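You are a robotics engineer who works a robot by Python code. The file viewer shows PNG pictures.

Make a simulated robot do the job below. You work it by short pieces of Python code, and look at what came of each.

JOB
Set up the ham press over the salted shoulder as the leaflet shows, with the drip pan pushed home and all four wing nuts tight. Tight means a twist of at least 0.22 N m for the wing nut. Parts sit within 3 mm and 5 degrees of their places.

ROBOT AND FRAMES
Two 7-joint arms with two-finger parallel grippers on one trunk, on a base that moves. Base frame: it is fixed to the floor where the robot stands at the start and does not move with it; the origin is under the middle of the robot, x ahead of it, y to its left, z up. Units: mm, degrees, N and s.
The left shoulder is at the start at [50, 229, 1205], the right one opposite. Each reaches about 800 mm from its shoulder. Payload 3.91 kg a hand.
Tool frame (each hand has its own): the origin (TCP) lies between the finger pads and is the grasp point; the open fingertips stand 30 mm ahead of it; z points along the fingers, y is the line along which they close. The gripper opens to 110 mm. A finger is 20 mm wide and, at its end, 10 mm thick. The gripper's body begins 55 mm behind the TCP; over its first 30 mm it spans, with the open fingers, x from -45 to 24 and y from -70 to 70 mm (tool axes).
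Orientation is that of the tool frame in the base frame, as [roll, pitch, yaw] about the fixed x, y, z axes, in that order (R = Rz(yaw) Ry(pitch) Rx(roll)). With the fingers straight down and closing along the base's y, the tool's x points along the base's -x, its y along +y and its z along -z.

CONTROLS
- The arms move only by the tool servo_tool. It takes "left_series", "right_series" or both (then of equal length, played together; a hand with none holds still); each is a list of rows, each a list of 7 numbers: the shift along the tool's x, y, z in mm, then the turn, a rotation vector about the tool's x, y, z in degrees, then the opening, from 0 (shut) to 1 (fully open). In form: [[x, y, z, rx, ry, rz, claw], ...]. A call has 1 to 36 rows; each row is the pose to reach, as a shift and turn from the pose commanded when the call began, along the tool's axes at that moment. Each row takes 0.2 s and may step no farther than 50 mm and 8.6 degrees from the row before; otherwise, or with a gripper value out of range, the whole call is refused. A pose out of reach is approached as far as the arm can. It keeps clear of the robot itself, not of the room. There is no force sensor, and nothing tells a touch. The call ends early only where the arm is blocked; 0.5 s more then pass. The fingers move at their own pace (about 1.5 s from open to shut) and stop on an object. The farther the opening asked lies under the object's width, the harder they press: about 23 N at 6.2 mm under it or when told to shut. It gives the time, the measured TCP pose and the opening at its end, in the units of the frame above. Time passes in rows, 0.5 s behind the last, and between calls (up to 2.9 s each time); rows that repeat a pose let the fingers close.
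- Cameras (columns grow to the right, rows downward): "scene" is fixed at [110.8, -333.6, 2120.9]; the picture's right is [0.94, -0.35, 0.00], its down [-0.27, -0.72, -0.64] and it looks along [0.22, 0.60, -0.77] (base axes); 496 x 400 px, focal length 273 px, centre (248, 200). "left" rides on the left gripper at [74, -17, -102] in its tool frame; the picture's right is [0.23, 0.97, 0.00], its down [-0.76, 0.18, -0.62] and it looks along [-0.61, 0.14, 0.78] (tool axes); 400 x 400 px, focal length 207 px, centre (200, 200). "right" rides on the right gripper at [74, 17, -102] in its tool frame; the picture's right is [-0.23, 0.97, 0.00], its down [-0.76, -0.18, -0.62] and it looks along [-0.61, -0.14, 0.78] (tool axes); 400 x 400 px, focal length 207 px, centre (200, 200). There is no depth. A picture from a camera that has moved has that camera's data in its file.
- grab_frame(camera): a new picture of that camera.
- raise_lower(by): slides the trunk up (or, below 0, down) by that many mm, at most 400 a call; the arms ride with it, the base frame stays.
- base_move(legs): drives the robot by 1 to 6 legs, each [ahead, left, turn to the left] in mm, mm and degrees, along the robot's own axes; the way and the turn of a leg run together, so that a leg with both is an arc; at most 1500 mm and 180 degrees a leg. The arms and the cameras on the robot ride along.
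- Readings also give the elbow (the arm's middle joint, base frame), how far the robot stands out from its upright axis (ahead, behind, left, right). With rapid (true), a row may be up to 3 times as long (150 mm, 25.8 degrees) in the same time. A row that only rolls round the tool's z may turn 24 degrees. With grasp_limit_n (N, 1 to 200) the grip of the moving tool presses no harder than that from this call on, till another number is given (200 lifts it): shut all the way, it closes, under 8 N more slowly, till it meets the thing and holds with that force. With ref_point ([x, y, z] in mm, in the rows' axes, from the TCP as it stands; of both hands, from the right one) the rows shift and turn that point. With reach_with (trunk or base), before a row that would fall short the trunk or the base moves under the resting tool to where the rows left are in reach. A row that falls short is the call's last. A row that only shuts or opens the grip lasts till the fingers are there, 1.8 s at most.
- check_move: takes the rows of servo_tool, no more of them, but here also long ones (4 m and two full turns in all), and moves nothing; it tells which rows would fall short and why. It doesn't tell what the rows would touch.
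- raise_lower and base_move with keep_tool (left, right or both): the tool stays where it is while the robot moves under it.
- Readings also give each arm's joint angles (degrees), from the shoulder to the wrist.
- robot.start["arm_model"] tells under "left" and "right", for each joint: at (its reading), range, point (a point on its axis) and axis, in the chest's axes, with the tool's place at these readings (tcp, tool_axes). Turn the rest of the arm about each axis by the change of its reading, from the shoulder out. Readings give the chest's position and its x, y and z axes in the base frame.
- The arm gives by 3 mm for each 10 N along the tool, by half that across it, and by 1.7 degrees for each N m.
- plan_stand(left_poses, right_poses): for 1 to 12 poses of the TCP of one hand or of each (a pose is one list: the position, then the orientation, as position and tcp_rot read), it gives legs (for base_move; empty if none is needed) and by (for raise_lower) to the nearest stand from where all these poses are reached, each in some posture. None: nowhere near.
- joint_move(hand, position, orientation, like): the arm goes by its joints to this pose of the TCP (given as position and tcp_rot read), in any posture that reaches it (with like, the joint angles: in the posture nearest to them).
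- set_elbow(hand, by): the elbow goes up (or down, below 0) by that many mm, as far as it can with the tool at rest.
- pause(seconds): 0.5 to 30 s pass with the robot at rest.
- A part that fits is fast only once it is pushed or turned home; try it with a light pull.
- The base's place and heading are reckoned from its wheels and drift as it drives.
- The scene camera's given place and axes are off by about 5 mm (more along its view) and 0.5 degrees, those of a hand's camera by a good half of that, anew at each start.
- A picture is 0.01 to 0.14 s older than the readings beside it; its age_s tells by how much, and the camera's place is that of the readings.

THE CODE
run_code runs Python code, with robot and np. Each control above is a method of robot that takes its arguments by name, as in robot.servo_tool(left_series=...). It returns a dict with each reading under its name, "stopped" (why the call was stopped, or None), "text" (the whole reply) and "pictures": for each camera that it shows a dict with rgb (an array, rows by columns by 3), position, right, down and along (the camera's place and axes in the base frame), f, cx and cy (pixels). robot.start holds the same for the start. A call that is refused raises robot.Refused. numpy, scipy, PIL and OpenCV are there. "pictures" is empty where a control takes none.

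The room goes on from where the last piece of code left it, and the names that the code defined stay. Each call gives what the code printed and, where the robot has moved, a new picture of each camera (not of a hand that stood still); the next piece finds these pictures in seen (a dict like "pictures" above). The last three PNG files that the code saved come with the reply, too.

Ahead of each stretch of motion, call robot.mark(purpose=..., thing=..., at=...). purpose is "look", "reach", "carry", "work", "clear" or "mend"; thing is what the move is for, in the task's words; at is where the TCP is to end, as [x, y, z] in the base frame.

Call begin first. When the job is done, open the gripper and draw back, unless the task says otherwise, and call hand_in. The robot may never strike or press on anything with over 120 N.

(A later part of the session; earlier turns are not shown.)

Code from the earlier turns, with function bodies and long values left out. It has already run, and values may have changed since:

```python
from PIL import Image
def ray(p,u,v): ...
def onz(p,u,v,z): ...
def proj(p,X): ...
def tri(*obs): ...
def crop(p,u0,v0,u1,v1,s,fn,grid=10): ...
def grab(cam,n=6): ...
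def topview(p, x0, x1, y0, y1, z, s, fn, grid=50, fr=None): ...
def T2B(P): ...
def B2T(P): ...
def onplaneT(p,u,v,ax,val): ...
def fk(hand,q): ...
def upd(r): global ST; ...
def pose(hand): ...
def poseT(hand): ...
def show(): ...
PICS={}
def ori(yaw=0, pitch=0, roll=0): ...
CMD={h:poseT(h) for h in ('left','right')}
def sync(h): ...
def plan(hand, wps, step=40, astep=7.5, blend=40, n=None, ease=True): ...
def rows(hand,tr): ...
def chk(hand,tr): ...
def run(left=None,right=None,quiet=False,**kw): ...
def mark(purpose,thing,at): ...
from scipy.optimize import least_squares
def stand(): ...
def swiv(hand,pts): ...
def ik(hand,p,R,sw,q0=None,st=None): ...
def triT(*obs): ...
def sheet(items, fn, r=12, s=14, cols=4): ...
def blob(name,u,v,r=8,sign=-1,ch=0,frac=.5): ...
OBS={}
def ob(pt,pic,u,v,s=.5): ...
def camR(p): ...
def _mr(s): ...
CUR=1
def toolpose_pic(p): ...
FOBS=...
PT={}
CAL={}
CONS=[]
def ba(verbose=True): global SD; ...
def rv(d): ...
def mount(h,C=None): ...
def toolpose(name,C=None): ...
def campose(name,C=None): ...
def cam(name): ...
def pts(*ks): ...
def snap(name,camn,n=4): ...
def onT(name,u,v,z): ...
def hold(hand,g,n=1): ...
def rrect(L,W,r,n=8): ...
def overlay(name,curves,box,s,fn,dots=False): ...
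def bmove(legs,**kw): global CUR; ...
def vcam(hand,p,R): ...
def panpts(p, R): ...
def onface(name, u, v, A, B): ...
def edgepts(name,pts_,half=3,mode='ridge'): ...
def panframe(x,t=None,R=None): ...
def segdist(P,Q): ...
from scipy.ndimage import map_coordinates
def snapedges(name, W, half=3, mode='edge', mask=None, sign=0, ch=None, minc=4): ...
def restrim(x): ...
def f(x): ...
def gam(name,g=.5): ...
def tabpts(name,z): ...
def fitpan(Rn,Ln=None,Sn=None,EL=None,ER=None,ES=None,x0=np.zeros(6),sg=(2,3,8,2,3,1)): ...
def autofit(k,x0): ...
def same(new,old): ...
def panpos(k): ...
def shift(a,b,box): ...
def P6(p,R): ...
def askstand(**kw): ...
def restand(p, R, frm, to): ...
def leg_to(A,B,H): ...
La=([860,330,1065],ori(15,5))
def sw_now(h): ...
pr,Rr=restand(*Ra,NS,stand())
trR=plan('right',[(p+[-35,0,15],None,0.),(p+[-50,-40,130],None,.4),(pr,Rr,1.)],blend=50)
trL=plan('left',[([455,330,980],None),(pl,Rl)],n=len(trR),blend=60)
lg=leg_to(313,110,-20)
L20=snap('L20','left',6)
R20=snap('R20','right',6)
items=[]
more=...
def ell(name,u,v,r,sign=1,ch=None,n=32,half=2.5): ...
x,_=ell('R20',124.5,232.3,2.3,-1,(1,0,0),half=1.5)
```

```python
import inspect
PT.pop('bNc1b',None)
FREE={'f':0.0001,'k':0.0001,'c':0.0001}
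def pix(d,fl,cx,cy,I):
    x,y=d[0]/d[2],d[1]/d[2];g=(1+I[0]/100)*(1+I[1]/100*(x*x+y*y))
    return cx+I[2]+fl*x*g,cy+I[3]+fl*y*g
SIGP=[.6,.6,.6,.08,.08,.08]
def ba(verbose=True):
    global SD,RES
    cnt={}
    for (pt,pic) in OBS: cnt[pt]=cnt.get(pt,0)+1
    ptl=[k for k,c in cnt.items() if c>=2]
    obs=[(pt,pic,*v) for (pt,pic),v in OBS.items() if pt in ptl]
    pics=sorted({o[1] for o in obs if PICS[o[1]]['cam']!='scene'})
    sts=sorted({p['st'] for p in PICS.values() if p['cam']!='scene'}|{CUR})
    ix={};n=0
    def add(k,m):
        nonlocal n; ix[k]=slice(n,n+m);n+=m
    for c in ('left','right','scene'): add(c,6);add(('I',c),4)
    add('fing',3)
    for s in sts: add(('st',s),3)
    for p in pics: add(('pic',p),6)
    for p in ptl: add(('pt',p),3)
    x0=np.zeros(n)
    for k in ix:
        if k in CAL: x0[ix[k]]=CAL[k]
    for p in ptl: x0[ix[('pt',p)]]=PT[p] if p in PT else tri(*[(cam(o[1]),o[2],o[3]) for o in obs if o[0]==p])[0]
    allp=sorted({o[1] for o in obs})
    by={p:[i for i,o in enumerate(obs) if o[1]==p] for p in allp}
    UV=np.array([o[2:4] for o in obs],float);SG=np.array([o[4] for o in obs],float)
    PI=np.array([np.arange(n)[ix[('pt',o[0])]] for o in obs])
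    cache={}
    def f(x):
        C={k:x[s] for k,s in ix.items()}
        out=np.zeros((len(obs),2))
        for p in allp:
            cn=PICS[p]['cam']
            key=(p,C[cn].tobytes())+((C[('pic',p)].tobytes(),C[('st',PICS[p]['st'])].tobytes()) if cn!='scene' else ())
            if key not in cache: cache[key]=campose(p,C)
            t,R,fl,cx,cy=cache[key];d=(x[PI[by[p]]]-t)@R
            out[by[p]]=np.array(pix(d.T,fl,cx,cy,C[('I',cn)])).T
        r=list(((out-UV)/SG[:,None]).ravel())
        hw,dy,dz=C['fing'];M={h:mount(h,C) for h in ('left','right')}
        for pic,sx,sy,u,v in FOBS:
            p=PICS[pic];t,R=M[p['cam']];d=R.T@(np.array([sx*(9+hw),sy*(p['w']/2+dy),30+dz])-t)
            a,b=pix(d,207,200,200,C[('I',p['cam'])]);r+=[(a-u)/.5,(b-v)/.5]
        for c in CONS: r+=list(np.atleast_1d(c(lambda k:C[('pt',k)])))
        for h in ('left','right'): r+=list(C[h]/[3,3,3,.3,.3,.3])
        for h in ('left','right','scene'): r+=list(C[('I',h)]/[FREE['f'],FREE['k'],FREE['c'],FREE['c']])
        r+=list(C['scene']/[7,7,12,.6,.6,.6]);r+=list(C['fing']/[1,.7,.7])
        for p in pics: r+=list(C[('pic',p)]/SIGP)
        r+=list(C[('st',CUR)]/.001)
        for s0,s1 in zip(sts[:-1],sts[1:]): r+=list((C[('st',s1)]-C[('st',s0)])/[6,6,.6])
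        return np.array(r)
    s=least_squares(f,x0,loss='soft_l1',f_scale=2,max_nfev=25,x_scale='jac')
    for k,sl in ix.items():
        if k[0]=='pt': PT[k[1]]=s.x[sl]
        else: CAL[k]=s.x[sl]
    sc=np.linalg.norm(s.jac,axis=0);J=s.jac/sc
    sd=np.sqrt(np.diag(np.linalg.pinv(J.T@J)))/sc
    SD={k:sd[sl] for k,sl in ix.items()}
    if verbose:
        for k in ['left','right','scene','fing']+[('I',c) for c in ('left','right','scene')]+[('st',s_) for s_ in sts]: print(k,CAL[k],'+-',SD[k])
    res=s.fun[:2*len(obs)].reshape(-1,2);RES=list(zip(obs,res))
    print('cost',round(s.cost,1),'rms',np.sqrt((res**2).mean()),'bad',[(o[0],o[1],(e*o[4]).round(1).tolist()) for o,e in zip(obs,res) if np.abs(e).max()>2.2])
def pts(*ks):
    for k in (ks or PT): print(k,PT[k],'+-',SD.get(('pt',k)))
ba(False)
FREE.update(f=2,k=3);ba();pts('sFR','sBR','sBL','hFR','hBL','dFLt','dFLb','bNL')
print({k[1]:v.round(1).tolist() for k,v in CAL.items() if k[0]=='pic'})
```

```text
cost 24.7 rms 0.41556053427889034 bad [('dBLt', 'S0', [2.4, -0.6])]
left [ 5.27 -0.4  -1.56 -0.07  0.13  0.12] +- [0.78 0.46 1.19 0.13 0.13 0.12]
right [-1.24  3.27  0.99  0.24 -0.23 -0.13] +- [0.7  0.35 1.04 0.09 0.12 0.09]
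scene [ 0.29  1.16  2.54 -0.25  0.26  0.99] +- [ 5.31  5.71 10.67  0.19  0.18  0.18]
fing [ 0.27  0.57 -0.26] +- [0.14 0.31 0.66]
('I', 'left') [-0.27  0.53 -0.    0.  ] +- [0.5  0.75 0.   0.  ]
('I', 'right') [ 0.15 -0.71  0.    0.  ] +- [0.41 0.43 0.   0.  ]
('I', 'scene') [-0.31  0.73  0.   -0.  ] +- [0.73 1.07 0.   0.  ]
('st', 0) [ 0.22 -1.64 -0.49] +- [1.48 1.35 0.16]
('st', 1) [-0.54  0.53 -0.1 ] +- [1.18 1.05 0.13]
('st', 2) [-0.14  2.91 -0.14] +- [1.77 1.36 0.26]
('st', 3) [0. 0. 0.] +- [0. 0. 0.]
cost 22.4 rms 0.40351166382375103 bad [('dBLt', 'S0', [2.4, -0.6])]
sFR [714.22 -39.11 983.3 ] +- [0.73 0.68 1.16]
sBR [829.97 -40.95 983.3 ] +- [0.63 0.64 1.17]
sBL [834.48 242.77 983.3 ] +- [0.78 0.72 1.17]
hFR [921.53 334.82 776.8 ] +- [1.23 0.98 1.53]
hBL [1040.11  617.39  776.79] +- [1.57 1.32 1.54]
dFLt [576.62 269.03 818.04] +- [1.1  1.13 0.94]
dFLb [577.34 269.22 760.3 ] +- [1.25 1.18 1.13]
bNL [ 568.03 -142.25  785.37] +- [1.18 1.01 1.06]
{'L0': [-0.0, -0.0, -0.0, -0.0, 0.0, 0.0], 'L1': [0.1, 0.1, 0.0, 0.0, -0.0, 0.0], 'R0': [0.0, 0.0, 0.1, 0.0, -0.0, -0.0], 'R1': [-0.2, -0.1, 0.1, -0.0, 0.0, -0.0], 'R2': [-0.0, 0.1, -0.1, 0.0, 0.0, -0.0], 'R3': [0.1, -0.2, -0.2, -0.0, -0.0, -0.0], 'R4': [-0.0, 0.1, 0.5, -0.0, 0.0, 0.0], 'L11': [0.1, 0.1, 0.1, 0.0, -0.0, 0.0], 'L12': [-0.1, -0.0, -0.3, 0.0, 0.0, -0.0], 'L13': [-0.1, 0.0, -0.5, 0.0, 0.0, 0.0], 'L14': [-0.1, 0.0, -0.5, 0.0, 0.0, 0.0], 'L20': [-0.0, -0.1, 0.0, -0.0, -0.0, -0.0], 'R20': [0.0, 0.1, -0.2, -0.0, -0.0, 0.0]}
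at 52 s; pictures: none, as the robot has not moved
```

```python
FREE.update(f=.0001,k=.0001);del OBS[('dBLt','S0')]
ba(False);pts()
def stud(k,r=5): 
    P=PT[k];return np.array([P+[r*np.cos(t),r*np.sin(t),0] for t in np.linspace(0,6.28,16)]+[[P[0]+r*np.cos(t),P[1]+r*np.sin(t),818] for t in np.linspace(0,6.28,16)])
PT['sFL']=PT['sFR']+PT['sBL']-PT['sBR']
ST4=[stud(k) for k in ('sFR','sBR','sBL','sFL')]
ims=[overlay('L20',ST4,(80,20,180,110),7,None),overlay('R20',ST4,(120,110,270,200),6,None),overlay('L12',ST4,(200,165,260,255),7,None),overlay('R20',ST4,(110,0,210,60),7,None)]
o=Image.new('RGB',(1620,1270));o.paste(ims[0],(0,0));o.paste(ims[1],(710,0));o.paste(ims[2],(0,635));o.paste(ims[3],(710,635));o.save('a.png')
topview(cam('L20'),860,1090,290,660,777,4,'b.png',grid=20)
topview(cam('L20'),860,1090,290,660,802,4,'c.png',grid=20);
```

```text
cost 569.7 rms 0.8455952655684981 bad [('bFR', 'R2', [-0.6, -1.0]), ('bFc1', 'R2', [-1.4, -1.2]), ('bFc1b', 'R2', [-1.3, -1.4]), ('bNR', 'R4', [-0.8, 0.1]), ('W1', 'R2', [1.4, -1.6])]
bNL [ 568.03 -142.25  785.37] +- [1.14 0.99 1.07]
bNR [ 559.79 -425.86  785.41] +- [1.96 1.24 1.07]
bFR [ 870.99 -418.82  785.43] +- [1.76 1.07 1.1 ]
bFc1 [ 853.73 -441.37  785.4 ] +- [1.8  1.25 1.11]
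bFc2 [ 889.46 -441.27  785.4 ] +- [1.88 1.23 1.11]
bFc1b [ 853.83 -441.78  759.83] +- [1.86 1.25 1.18]
leaf [ 906.56 -503.58  767.3 ] +- [3.21 3.08 4.1 ]
tab1 [ 694.99 -432.9   781.17] +- [1.67 1.57 2.06]
tab2 [ 740.38 -432.49  781.18] +- [1.66 1.56 2.07]
dFLt [576.63 269.02 818.04] +- [1.15 1.11 0.93]
dFRt [574.21 -60.27 818.08] +- [1.28 1.35 0.97]
dFLb [577.34 269.22 760.3 ] +- [1.28 1.13 1.12]
dFRb [573.85 -59.76 759.88] +- [1.38 1.4  1.35]
sFR [714.22 -39.11 983.3 ] +- [0.72 0.66 1.12]
tblFR [ 519.37 -501.73  759.29] +- [2.25 1.68 1.22]
dBLt [904.94 264.39 818.07] +- [1.17 0.99 0.98]
bFL [ 865.65 -135.14  785.41] +- [1.   0.85 1.11]
sBL [834.48 242.77 983.3 ] +- [0.76 0.62 1.13]
sBR [829.97 -40.95 983.3 ] +- [0.62 0.62 1.13]
hFR [921.53 334.82 776.8 ] +- [1.11 0.96 1.46]
hBR [1037.3   333.67  776.8 ] +- [1.24 0.99 1.47]
hFL [924.33 618.55 776.81] +- [1.36 1.26 1.46]
hBL [1040.11  617.39  776.79] +- [1.45 1.29 1.47]
mBR [1071.91  -19.85  766.33] +- [2.73 1.51 3.74]
mBL [1075.41  279.83  766.32] +- [3.29 1.42 3.74]
W1 [969.03  12.17 783.34] +- [2.39 1.85 5.24]
cFL [891.85 643.35 776.8 ] +- [1.6  1.77 1.47]
cFR [888.83 311.7  776.78] +- [1.27 1.08 1.46]
at 52 s; pictures: a.png, b.png, c.png
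```

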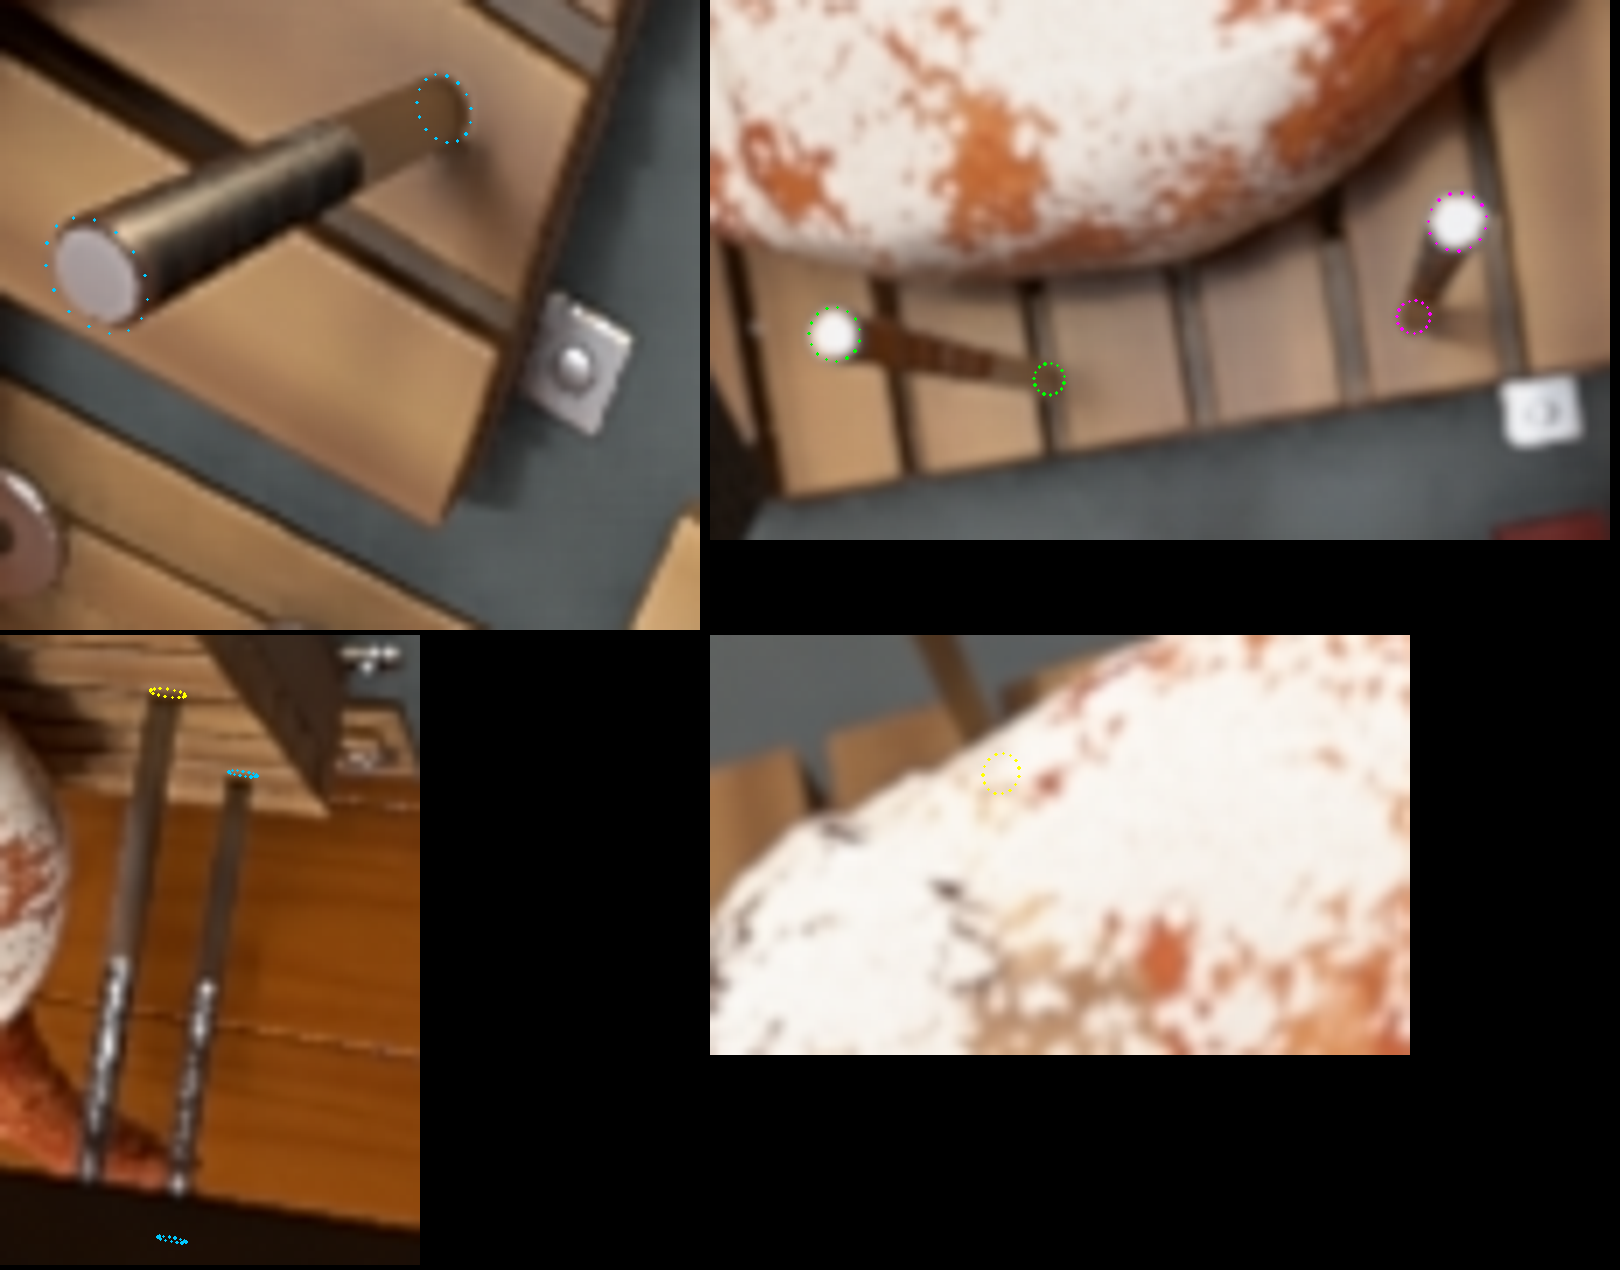

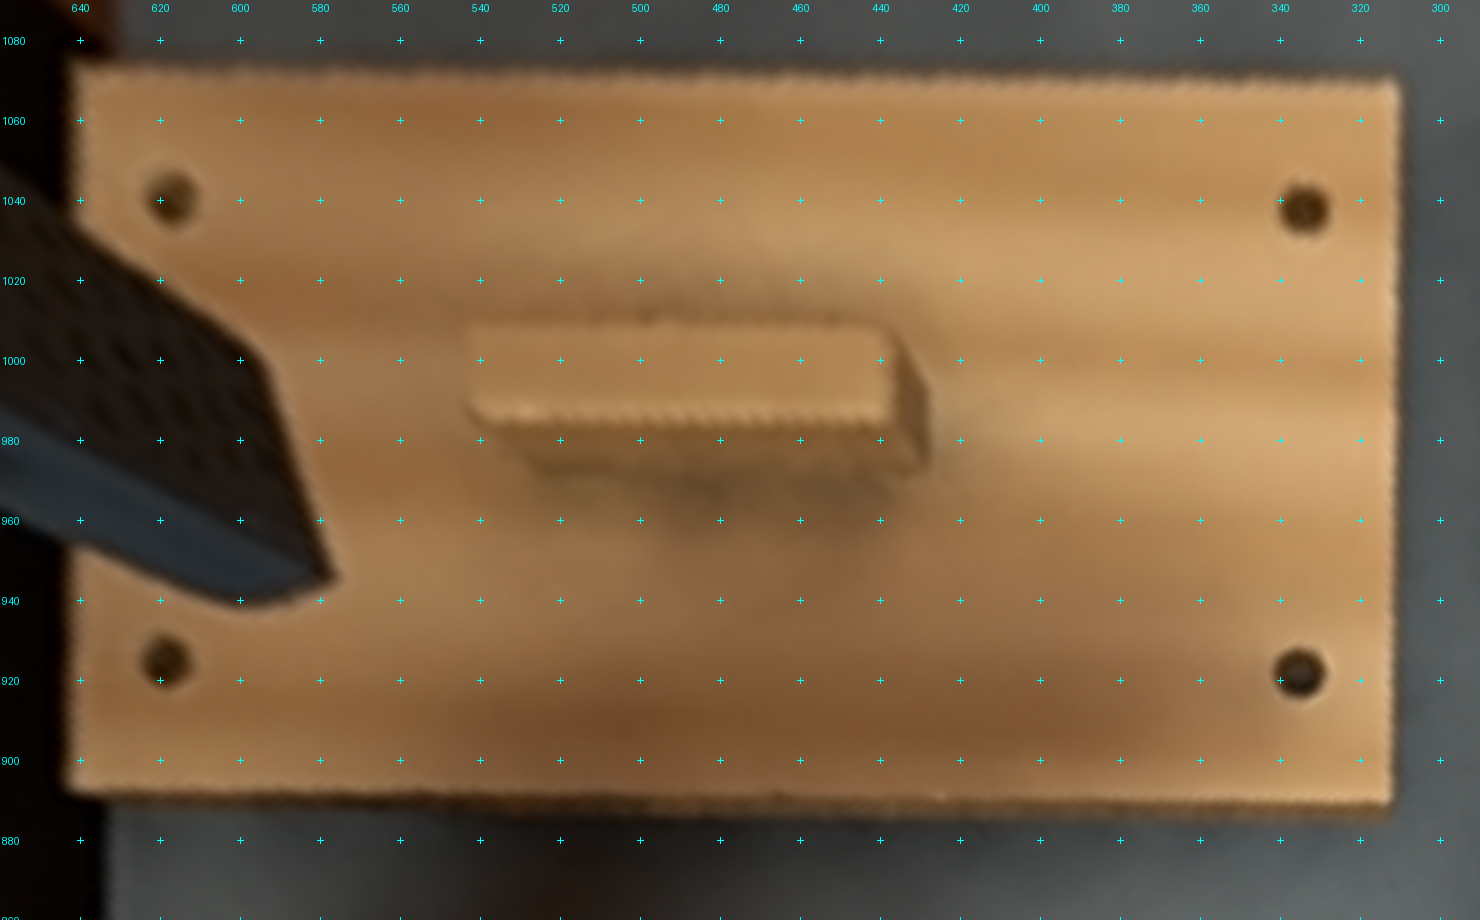

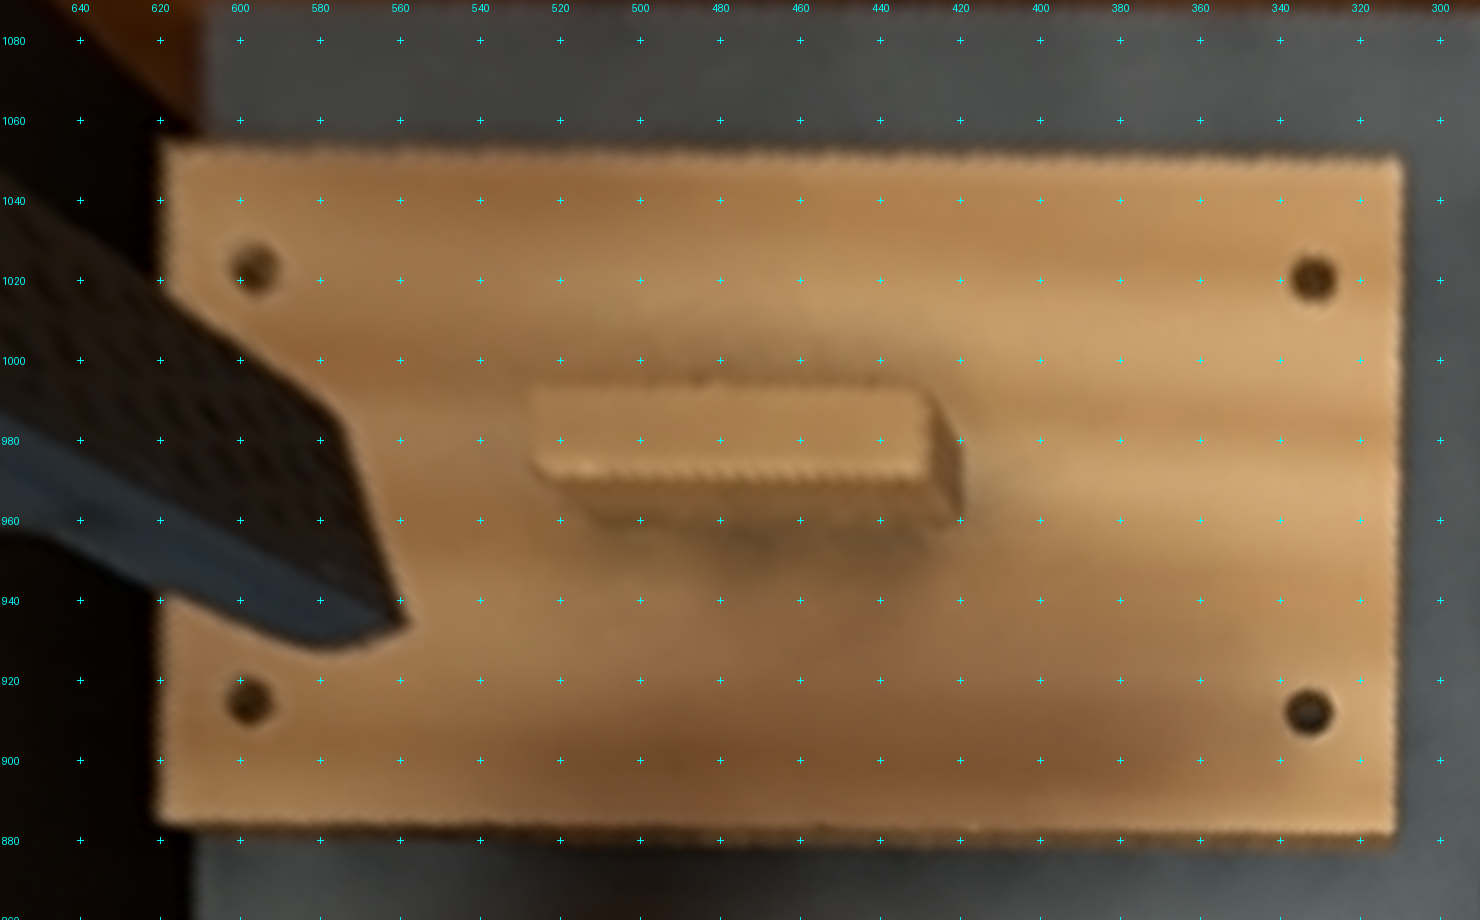

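```python
_ls=least_squares
def gn(f,x0,nrob,iters=12):
    x=x0.copy()
    for it in range(iters):
        r=f(x);w=np.ones(len(r));w[:nrob]=(1+(r[:nrob]/2)**2)**-.25
        if it<2 or it%3==0:
            J=np.empty((len(r),len(x)))
            for i in range(len(x)):
                y=x.copy();y[i]+=1e-3;J[:,i]=(f(y)-r)/1e-3
        A=J*w[:,None];sc=np.linalg.norm(A,axis=0)+1e-9
        d=np.linalg.lstsq(A/sc,-r*w,rcond=1e-10)[0]/sc;x+=d
        if np.abs(d).max()<.01: break
    class S:pass
    s=S();s.x=x;s.fun=f(x);s.jac=A;s.cost=.5*(s.fun**2).sum();return s
def least_squares(f,x0,**kw):
    if kw.get('x_scale')=='jac':
        cnt={}
        for (pt,pic) in OBS: cnt[pt]=cnt.get(pt,0)+1
        return gn(f,np.array(x0,float),2*sum(c for c in cnt.values() if c>=2))
    return _ls(f,x0,**kw)
# stud feet
for a in [('fBL','L20',141.8,35.6),('fBL','L12',234,185.8),('fFR','R20',176,173.3,.7),('fFR','R1',163,178,.8),('fBR','R20',237.8,162.7,.7)]: ob(*a)
del OBS[('fBR','R20')]
CONS.append(lambda P:list((P('fBL')-P('sBL'))[:2]/.2)+list((P('fFR')-P('sFR'))[:2]/.2)+[(P('fBL')[2]-P('dFLt')[2])/.3,
  (P('dFLt')-P('dFRt'))@(P('sBR')-P('sFR'))/116/.3,(P('dBLt')-P('dFLt'))@(P('sBL')-P('sBR'))/283/.3,((P('dFLt')+P('dFRt')-P('sBL')-P('sBR'))/2)@(P('sBL')-P('sBR'))/283/.3])
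ba();pts('sFR','sBR','sBL','hFR','hBR','hFL','hBL','dFLt','dFRt','dBLt','dFLb','mBR')
HC=np.mean([PT[k] for k in ('hFR','hBR','hFL','hBL')],0);d=PT['hFL']+PT['hBL']-PT['hFR']-PT['hBR'];HY=np.degrees(np.arctan2(-d[0],d[1]))
SC=(PT['sFR']+PT['sBL'])/2;d=PT['sBL']-PT['sBR'];SY=np.degrees(np.arctan2(-d[0],d[1]))
print(HC,HY,SC,SY)
q0=np.array([80,60,-70,50,-90,80,-80.])
print(ik('left',[HC[0],HC[1],812],ori(90+HY),sw_now('left'),q0))
```

```text
left [ 5.56 -0.47 -2.62 -0.08  0.2   0.15] +- [0.49 0.41 0.78 0.1  0.11 0.11]
right [-1.26  3.44 -0.    0.26 -0.1  -0.12] +- [0.49 0.3  0.67 0.08 0.1  0.08]
scene [-0.13  3.87  0.3  -0.16  0.27  1.  ] +- [5.12 5.18 3.29 0.17 0.17 0.17]
fing [ 0.29  0.79 -0.53] +- [0.13 0.25 0.62]
('I', 'left') [ 0.  0. -0.  0.] +- [0. 0. 0. 0.]
('I', 'right') [-0. -0. -0. -0.] +- [0. 0. 0. 0.]
('I', 'scene') [-0.  0. -0. -0.] +- [0. 0. 0. 0.]
('st', 0) [ 0.01 -1.98 -0.5 ] +- [1.36 1.21 0.14]
('st', 1) [-0.66  0.7  -0.14] +- [1.11 0.88 0.12]
('st', 2) [-0.01  2.95 -0.07] +- [1.53 1.25 0.2 ]
('st', 3) [0. 0. 0.] +- [0. 0. 0.]
cost 31.0 rms 0.45863340817500553 bad [('fBL', 'L20', [1.2, 0.1])]
sFR [714.02 -39.54 983.32] +- [0.69 0.63 1.02]
sBR [830.25 -41.   983.28] +- [0.59 0.59 1.04]
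sBL [834.05 242.52 983.32] +- [0.67 0.6  1.03]
hFR [920.95 335.37 777.03] +- [1.02 0.87 1.32]
hBR [1037.16  334.13  777.02] +- [1.17 0.91 1.33]
hFL [923.97 618.93 777.06] +- [1.26 1.12 1.32]
hBL [1040.17  617.7   777.02] +- [1.36 1.16 1.33]
dFLt [576.85 268.81 818.17] +- [1.   0.88 0.89]
dFRt [572.88 -60.16 818.24] +- [1.16 1.   0.92]
dBLt [904.59 264.45 818.19] +- [1.1  0.75 0.93]
dFLb [577.29 269.17 760.01] +- [1.16 0.97 1.07]
mBR [1071.95  -19.75  765.39] +- [2.54 1.42 3.51]
[980.56 476.53 777.03] -0.6083876310538658 [774.03 101.49 983.32] -0.7683977408220488
(array([  62.69,   52.17,  -52.81,   40.12, -111.84,   86.84,  -88.05]), array([[ 406.31,  250.45, 1108.2 ],
       [ 427.7 ,  311.19, 1108.2 ],
       [ 499.89,  363.6 , 1082.07],
       [ 680.91,  471.31, 1025.95],
       [ 777.13,  485.54, 1013.26],
       [ 980.6 ,  476.53, 1002.  ],
       [ 980.58,  476.51,  947.  ]]), np.float64(6.842893239036868e-06), np.float64(28.162624837965552))
at 52 s; pictures: none, as the robot has not moved
```

```python
mark('reach','pressing board',[HC[0],HC[1],810])
tr=plan('left',[([960,450,950],ori(70,0),.7),([HC[0],HC[1],848],ori(90+HY),.5)],blend=60)
print(chk('left',tr))
r=run(left=tr)
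L21=snap('L21','left',6)
def boxpts(c,yaw,L,W,z,n=12):
    o=[[x,y,0] for x in (-L/2,L/2) for y in np.linspace(-W/2,W/2,n)]+[[x,y,0] for y in (-W/2,W/2) for x in np.linspace(-L/2,L/2,n)]
    return np.array(o)@rv([0,0,yaw]).T+[c[0],c[1],z]
def circ(P,r,n=16): return np.array([np.array(P)+[r*np.cos(t),r*np.sin(t),0] for t in np.linspace(0,6.283,n,endpoint=False)])
overlay('L21',[boxpts(HC,HY,22,100,803),boxpts(HC,HY,181,331,777,30),np.vstack([circ(PT[k],6.2) for k in ('hFL','hBL')])],(0,0,400,260),4,'a.png');
```

```text
every row is in reach
t 54.5 stopped None base [308.34 112.57] -19.4 chest z 1115.2 out [608.0, 295.0, 615.0, 362.0]
left [983.07 476.87 848.8 ] [-179.9    0.3  -90.6] w 55.0 elb [ 681.1   484.15 1062.3 ] q [72.1, 55.4, -70.4, 42.5, -100.6, 85.7, -85.5]
right [ 785.62  -77.69 1083.6 ] [180.  -35.1  90.7] w 109.7 elb [ 543.43 -274.91 1086.  ] q [82.1, 13.7, -48.9, 67.4, -82.4, 103.8, -53.3]
left err [2.5  0.33 0.8 ] [0.3, -0.1, 0.01]
at 54 s; pictures: scene, left, a.png
```

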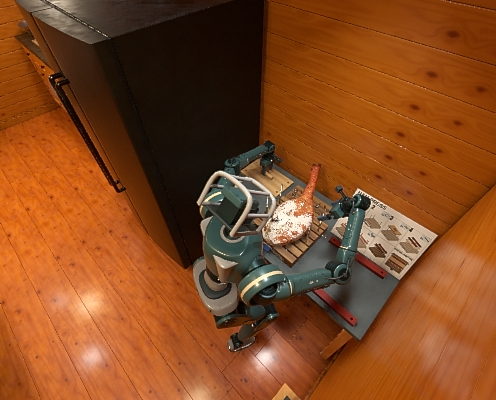

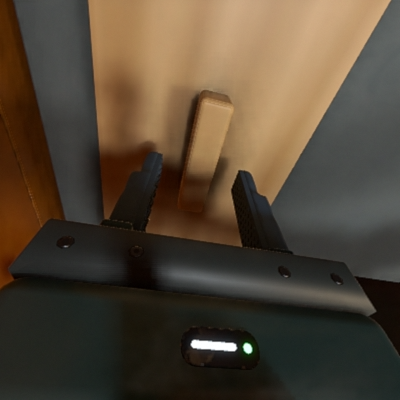

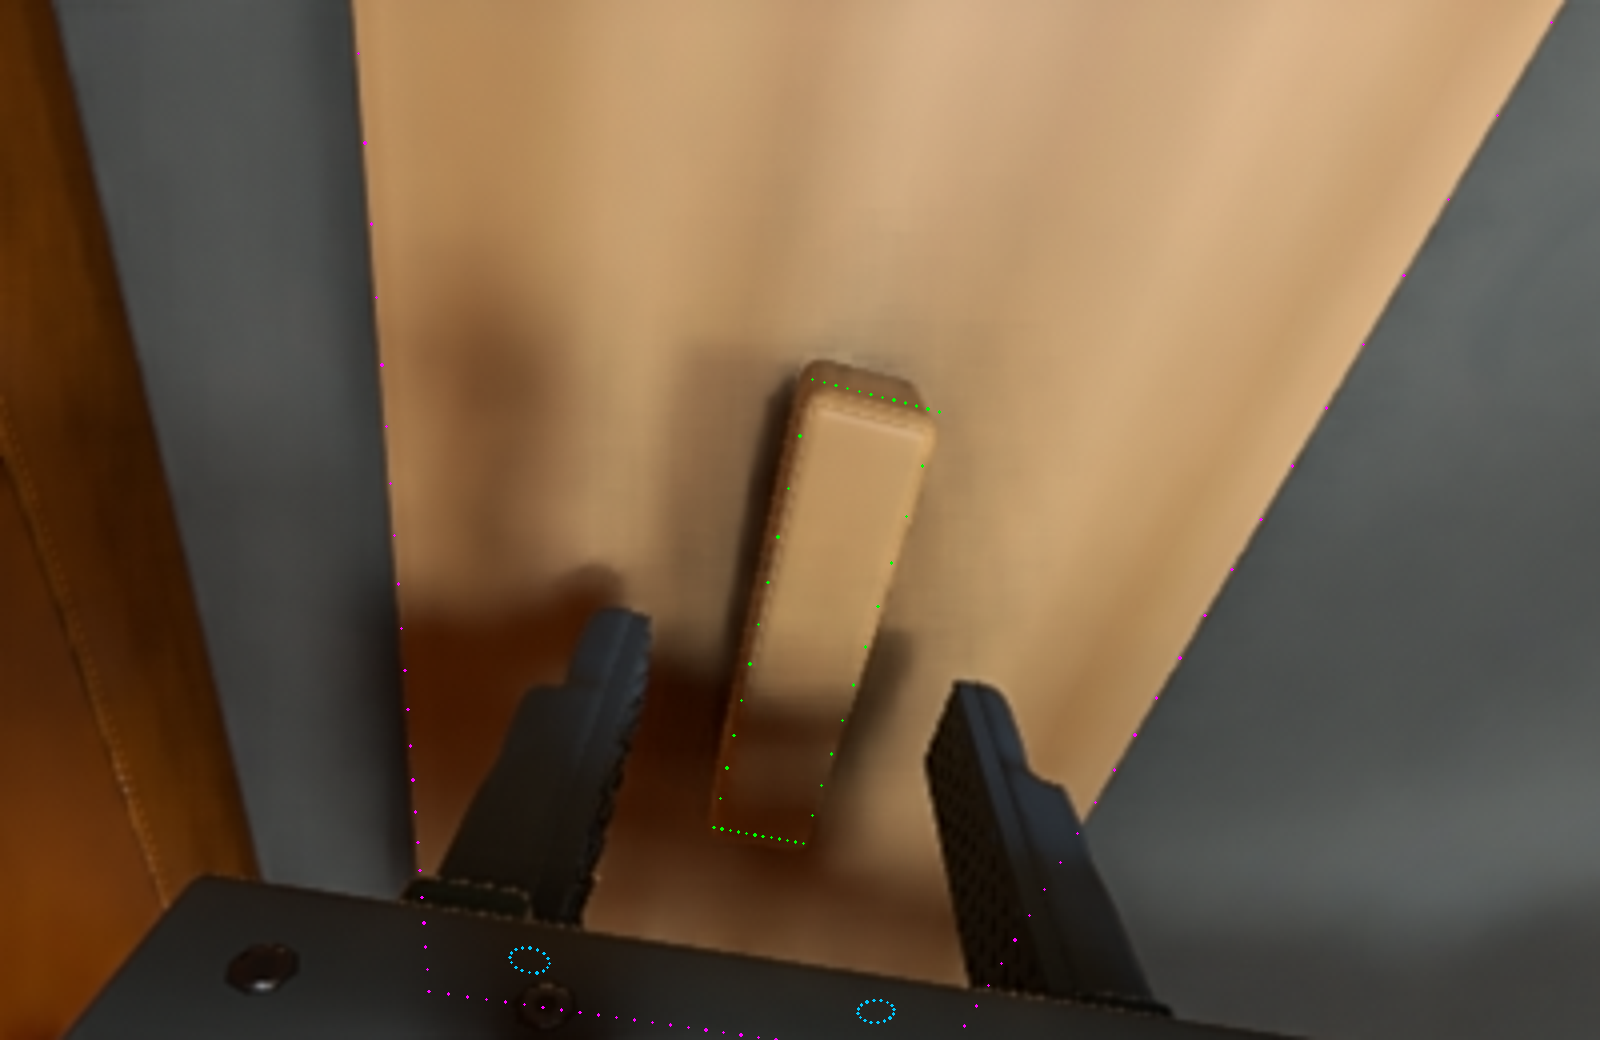

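```python
def goal(hand,pic,p,R):
    # commanded pose that should bring the tool, as seen in picture pic, to (p,R)
    t,Rt=toolpose(pic);pc,Rc=CMD[hand]
    return pc+(np.array(p,float)-t),R@Rt.T@Rc
print(toolpose('L21')[0])
g=goal('left','L21',[HC[0]+.2,HC[1]+.8,810.5],ori(90+HY));print(g[0])
tr=plan('left',[(g[0],g[1],.33)],step=13)
r=run(left=tr+[(g[0],g[1],0.)]*2)
L22=snap('L22','left',6)
mark('carry','pressing board',[SC[0],SC[1],1045])
r=run(left=plan('left',[(g[0]+[-4,-8,45],None)],n=5))
L23=snap('L23','left',6)
Image.fromarray(np.hstack([L22['rgb'],L23['rgb']])[:260]).resize((1600,520),Image.BICUBIC).save('a.png')
```

```text
[983.   476.17 848.3 ]
[978.33 477.7  810.2 ]
t 56.7 stopped None base [308.34 112.57] -19.4 chest z 1115.2 out [608.0, 295.0, 615.0, 362.0]
left [980.31 476.36 811.3 ] [-179.9    0.   -90.6] w 23.7 elb [ 681.61  476.11 1048.8 ] q [68.2, 54.0, -70.3, 40.0, -99.5, 81.4, -86.8]
right [ 785.8   -77.77 1083.4 ] [-179.9  -35.1   90.7] w 109.7 elb [ 543.43 -274.91 1086.  ] q [82.1, 13.7, -48.9, 67.4, -82.4, 103.8, -53.3]
left err [ 1.98 -1.34  1.1 ] [0.29, -0.21, 0.07]
t 58.2 stopped None base [308.34 112.57] -19.4 chest z 1116.3 out [608.0, 295.0, 606.0, 362.0]
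left [977.66 469.11 855.2 ] [-179.9    0.   -90.5] w 23.7 elb [ 675.72  491.65 1066.2 ] q [71.9, 57.6, -70.0, 47.8, -100.2, 86.9, -82.4]
right [ 786.6   -77.47 1082.7 ] [-179.9  -35.1   90.7] w 109.7 elb [ 543.43 -274.91 1086.  ] q [82.2, 13.7, -48.9, 67.4, -82.4, 103.8, -53.3]
left err [ 3.34 -0.59 -0.  ] [0.29, -0.21, 0.17]
at 58 s; pictures: scene, left, a.png
```

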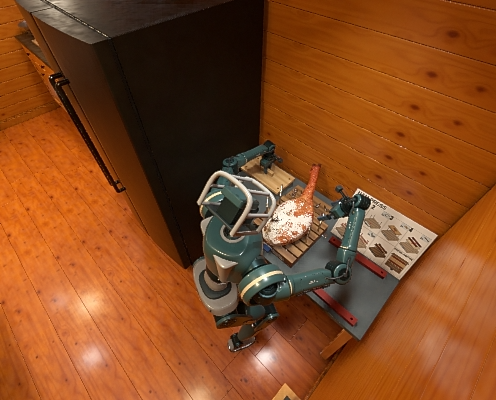

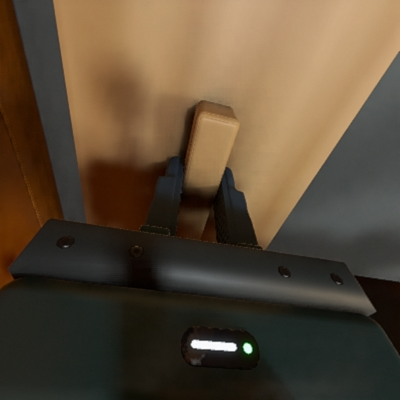

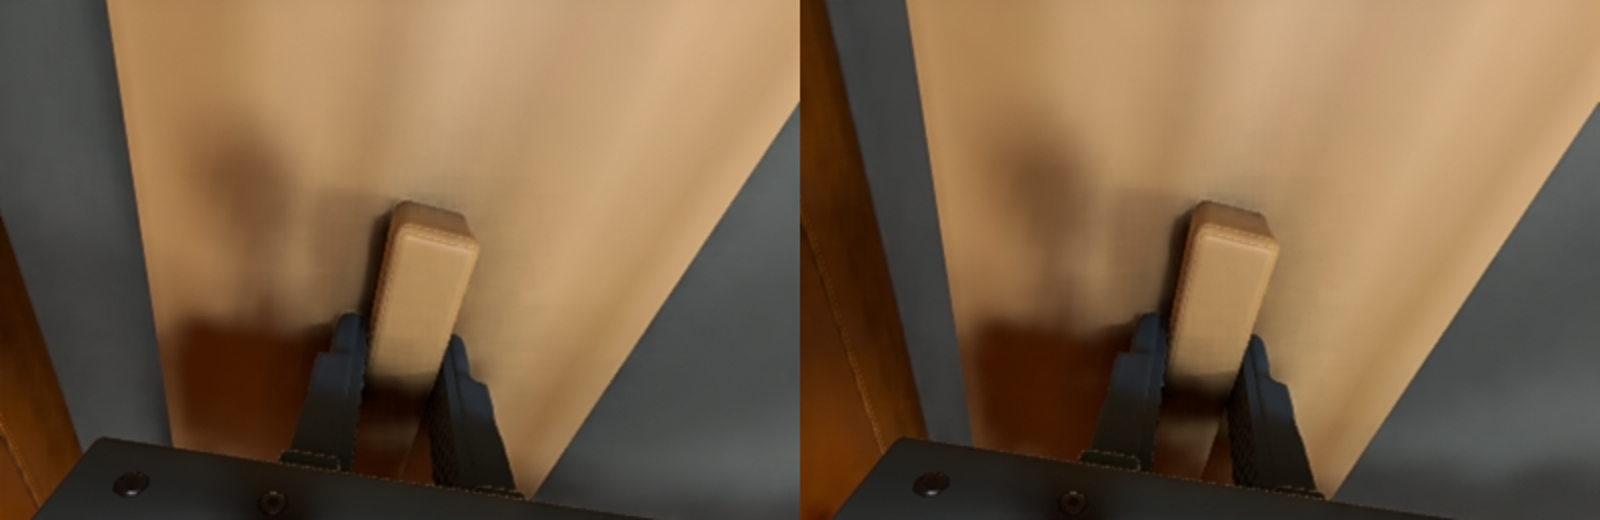

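```python
t22,R22=toolpose('L22')
BH=np.array([R22.T@(PT[k]-t22) for k in ('hFR','hBR','hFL','hBL')]);print(BH,BH.mean(0))
Rb=rv([0,0,SY-HY])@R22
pb=np.array([SC[0],SC[1],983.3+17+6])-Rb@BH.mean(0)
g=goal('left','L23',pb,Rb);print(pb,g[0])
tr=plan('left',[([890,445,1058],None),([790,320,1064],g[1]),(g[0]+[0,0,16],g[1]),(g[0],g[1])],step=30,blend=70)
q=None
for p,R,_ in tr[::3]:
    q,P_,e,m=ik('left',p,R,sw_now('left'),q);print(p.round(),P_[3].round(),round(m))
c=chk('left',tr);print(c)
if c=='every row is in reach':
    r=run(left=tr)
    L24=snap('L24','left',6);R24=snap('R24','right',6);S24=snap('S24','scene')
    t,R=toolpose('L24');HW=BH@R.T+t
    overlay('R24',[np.vstack([circ(P,6.2) for P in HW]),np.vstack([circ(PT[k]+[0,0,HW[0,2]-983.3],4.7) for k in ('sFR','sBR')])],(60,0,330,220),6,'a.png');print(HW)
```

```text
[[ 141.73   57.51   34.28]
 [ 141.76  -58.7    34.45]
 [-141.85   57.45   34.04]
 [-141.82  -58.75   34.24]] [-0.04 -0.62 34.25]
[ 773.36  101.48 1040.55] [ 770.67  101.7  1040.58]
[970. 469. 865.] [ 672.  500. 1069.] 27
[940. 460. 938.] [ 649.  531. 1101.] 19
[ 906.  448. 1016.] [ 630.  548. 1138.] 12
[ 862.  409. 1057.] [ 616.  557. 1157.] 8
[ 811.  342. 1062.] [ 620.  554. 1157.] 7
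[ 785.  262. 1062.] [ 658.  518. 1156.] 7
[ 777.  176. 1059.] [ 704.  452. 1155.] 8
[ 771.  102. 1049.] [ 729.  387. 1150.] 9
every row is in reach
t 64.1 stopped None base [308.34 112.57] -19.4 chest z 1117.3 out [608.0, 295.0, 466.0, 362.0]
left [ 772.11  102.22 1041.2 ] [179.8  -0.3 -90.8] w 23.7 elb [ 723.8   391.93 1164.8 ] q [100.5, 37.7, -82.7, 101.1, -78.8, 101.5, -6.4]
right [ 786.3   -77.89 1082.6 ] [-179.9  -35.1   90.7] w 109.7 elb [ 542.11 -273.21 1086.  ] q [82.0, 13.8, -48.9, 67.5, -82.5, 103.7, -53.4]
left err [1.44 0.52 0.62] [-0.02, 0.11, 0.09]
[[ 712.69  -39.6  1007.17]
 [ 828.89  -41.34 1006.58]
 [ 716.94  243.95 1005.83]
 [ 833.13  242.21 1005.21]]
at 64 s; pictures: scene, left, a.png
```

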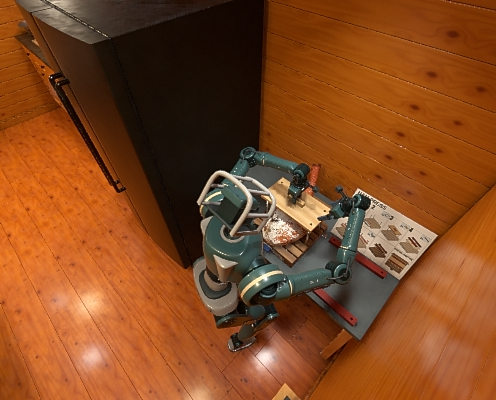

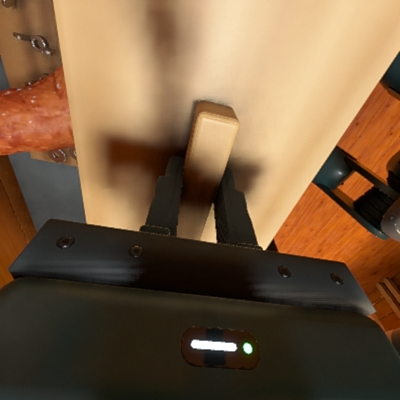

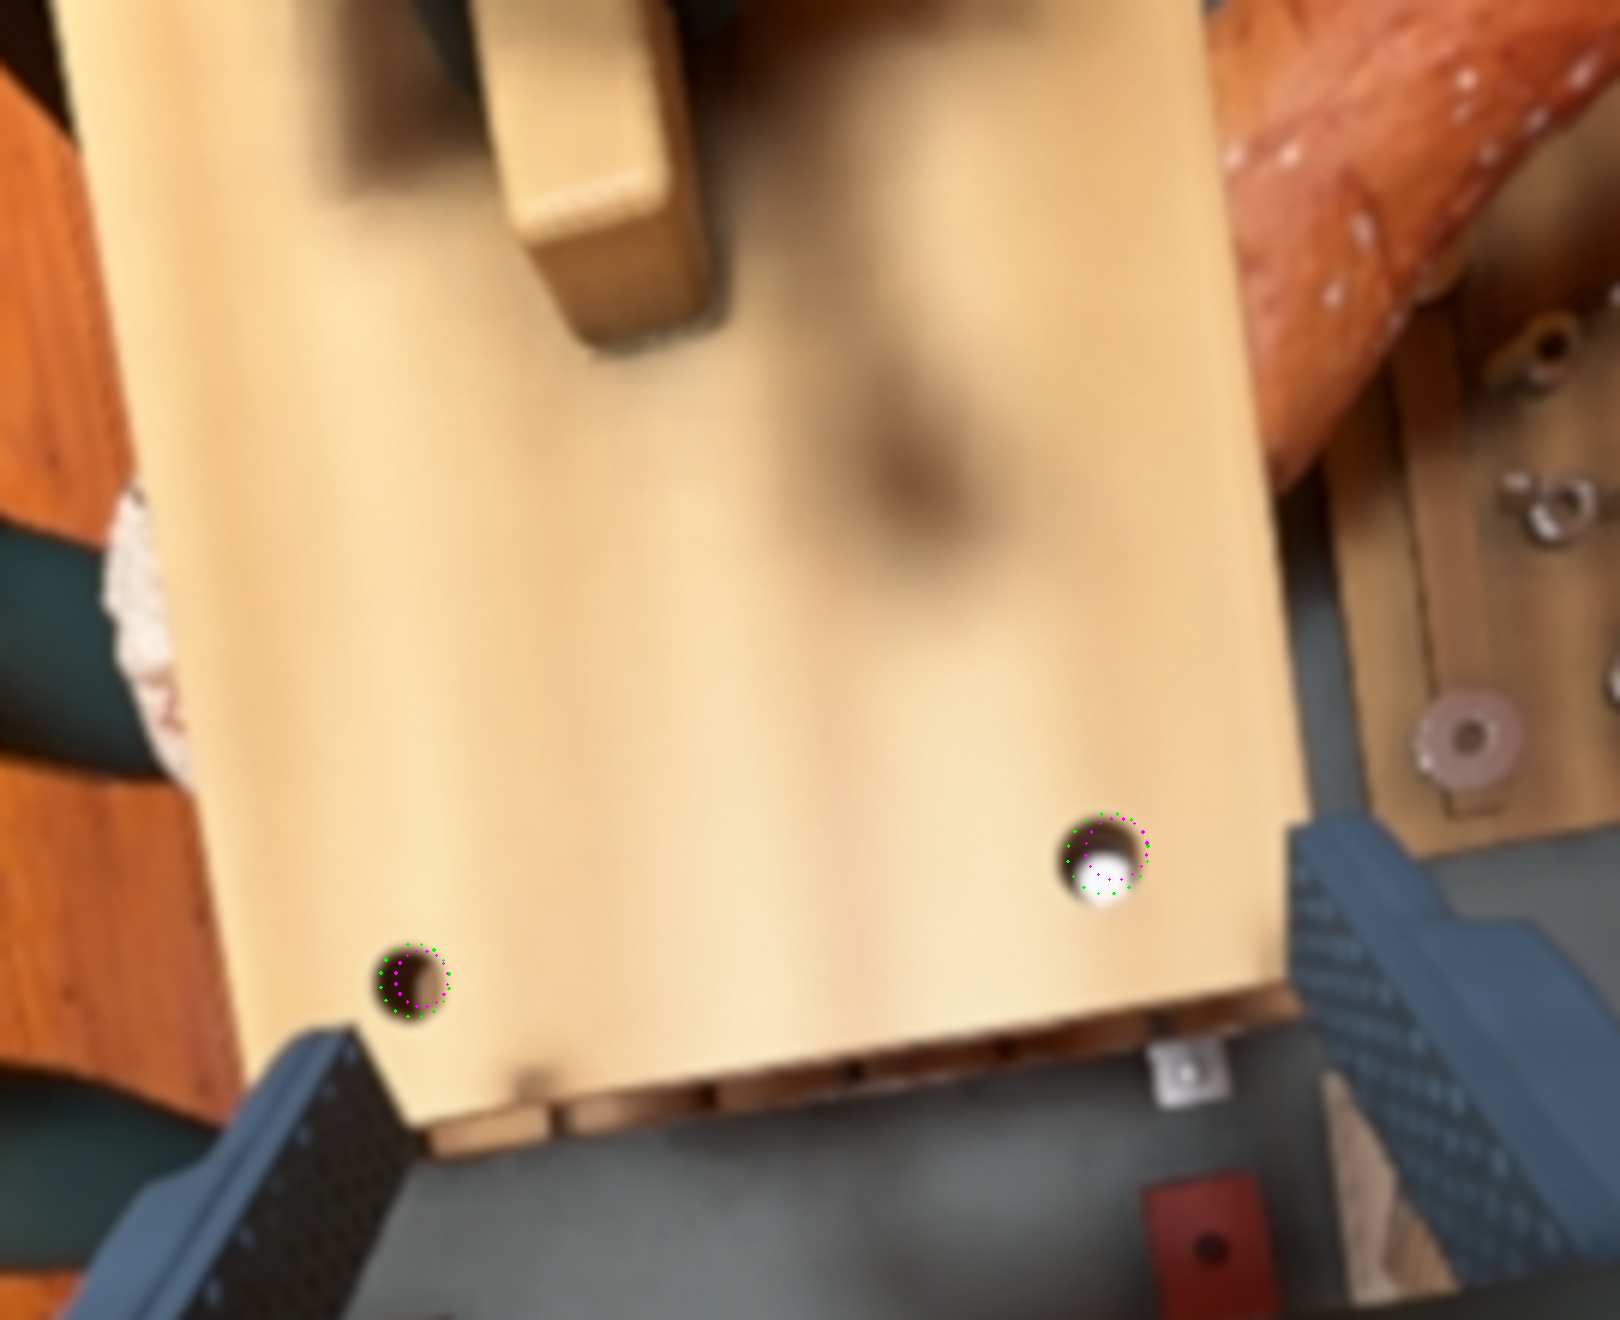

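```python
def track(pt,a,b,r=7,guess=None,s=.3):
    u,v=OBS[(pt,a)][:2]
    A=PICS[a]['rgb'].astype(np.float32).mean(2);B_=PICS[b]['rgb'].astype(np.float32).mean(2)
    yy,xx=np.mgrid[-r:r+1,-r:r+1];t=map_coordinates(A,[yy+v-.5,xx+u-.5],order=3)
    def f(x):
        w=map_coordinates(B_,[yy+x[1]-.5,xx+x[0]-.5],order=3);return ((w-w.mean())/w.std()-(t-t.mean())/t.std()).ravel()
    q=_ls(f,guess if guess is not None else [u,v]);ob(pt,b,q.x[0],q.x[1],s);return q.x-[u,v],q.cost
for k in ('bFL','bNL','W1','mBR'): print(k,track(k,'R20','R24',6,s=.15))
ba(False)
c=cam('R24')
xa,_=ell('R24',128.3,164,6,-1,(1,0,0),half=2);xb,Pb=ell('R24',243.5,143.5,7,-1,(1,0,0),half=2)
Pb=Pb[Pb[:,1]<146];print(xa,xb)
BOARD=rrect(331,181,.5,2)-[165.5,0,0]
def boardW(x): return BOARD@(rv(x[3:])@rv([0,0,90])).T+x[:3]
def holesW(x): return np.array([[-141.8,58.1,0],[-141.8,-58.1,0],[141.8,58.1,0],[141.8,-58.1,0]])@(rv(x[3:])@rv([0,0,90])).T+x[:3]
x0=np.r_[HW.mean(0),0,0,SY]
EB=snapedges('R24',boardW(x0),2.5,mask=lambda u,v:not(u<132 and v>168) and not (u>272 and v>134),minc=8)
ELb=snapedges('L24',boardW(x0),3,mask=lambda u,v:v<215,minc=8)
_,Pa=ell('R24',128.3,164,6,-1,(1,0,0),half=2)
def f(x):
    H_=holesW(x)
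    return np.r_[segdist(EB,proj(c,boardW(np.r_[x[:6]])))/.6,segdist(Pa,proj(c,circ(H_[0],x[6],48)))/.6,segdist(Pb,proj(c,circ(H_[1],x[6],48)))/.6,(x[2]-x0[2])/1.,x[3:5]/.3] if False else None
def f(x):
    y=x[:6];H_=holesW(y)
    return np.r_[segdist(EB,proj(c,boardW(y)))/.6,segdist(Pa,proj(c,circ(H_[0],x[6],48)))/.6,segdist(Pb,proj(c,circ(H_[1],x[6],48)))/.6,(x[2]-x0[2])/1.,x[3:5]/.3]
s=_ls(f,np.r_[x0,6.2],loss='soft_l1');print(s.x,np.sqrt(np.diag(np.linalg.inv(s.jac.T@s.jac))),np.sqrt((s.fun**2).mean()))
PT['sFL']=PT['sFR']+PT['sBL']-PT['sBR']
print(holesW(s.x[:6])-np.array([PT[k] for k in ('sFR','sBR','sFL','sBL')]))
print(onz(c,xa[0],xa[1],1006.5)-PT['sFR'],proj(c,PT['sBR']),ell('R24',244,146.7,4.3,1,(0,0,1),half=1.5)[0])
```

```text
bFL (array([-0.13,  0.01]), np.float32(0.4359465))
bNL (array([-0.16,  0.01]), np.float32(0.2143635))
W1 (array([-0.13,  0.03]), np.float32(5.228617))
mBR (array([ 0.01, -0.08]), np.float32(0.79815745))
cost 31.8 rms 0.45246197714740183 bad [('fBL', 'L20', [1.2, 0.1])]
[128.31 164.23   5.84  -0.07   0.12] [243.43 144.07   7.14  -0.4    0.08]
[ 771.65  101.17 1005.88   -0.14    0.19   -0.88    6.13] [0.22 0.11 0.43 0.2  0.26 0.09 0.1 ] 0.7089187724037548
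[[-2.62 -0.02 23.14]
 [-2.66 -0.39 22.79]
 [-1.98  0.01 22.4 ]
 [-2.02 -0.36 22.04]]
[-2.58 -0.06 23.21] [244.01 146.6 ] [243.93 146.46   4.23   0.05  -0.03]
at 64 s; pictures: none, as the robot has not moved
```

```python
p,R=CMD['left'];Rn=rv([0,0,.11])@R
mark('carry','pressing board',[SC[0],SC[1],975])
tr=plan('left',[(p+[2.3,.2,-2],Rn),(p+[2.3,.2,-13],Rn)],step=4,blend=1,n=5)
r=run(left=tr)
L25=snap('L25','left',4);R25=snap('R25','right',6)
crop(R25,100,110,300,200,8,'a.png')
print(shift('L24','L25',(185,95,245,160)))
```

```text
t 65.4 stopped None base [308.34 112.57] -19.4 chest z 1117.3 out [608.0, 295.0, 467.0, 362.0]
left [ 772.85  101.44 1028.2 ] [179.8  -0.3 -90.8] w 23.7 elb [ 724.17  392.98 1161.6 ] q [99.2, 38.0, -83.3, 101.7, -80.1, 100.3, -6.5]
right [ 786.39  -77.93 1082.6 ] [-179.9  -35.1   90.7] w 109.7 elb [ 542.11 -273.21 1086.  ] q [82.0, 13.8, -48.9, 67.5, -82.5, 103.7, -53.4]
left err [-0.11 -0.46  0.62] [-0.02, 0.11, -0.02]
[ 0. -0.]
at 65 s; pictures: scene, left, a.png
```

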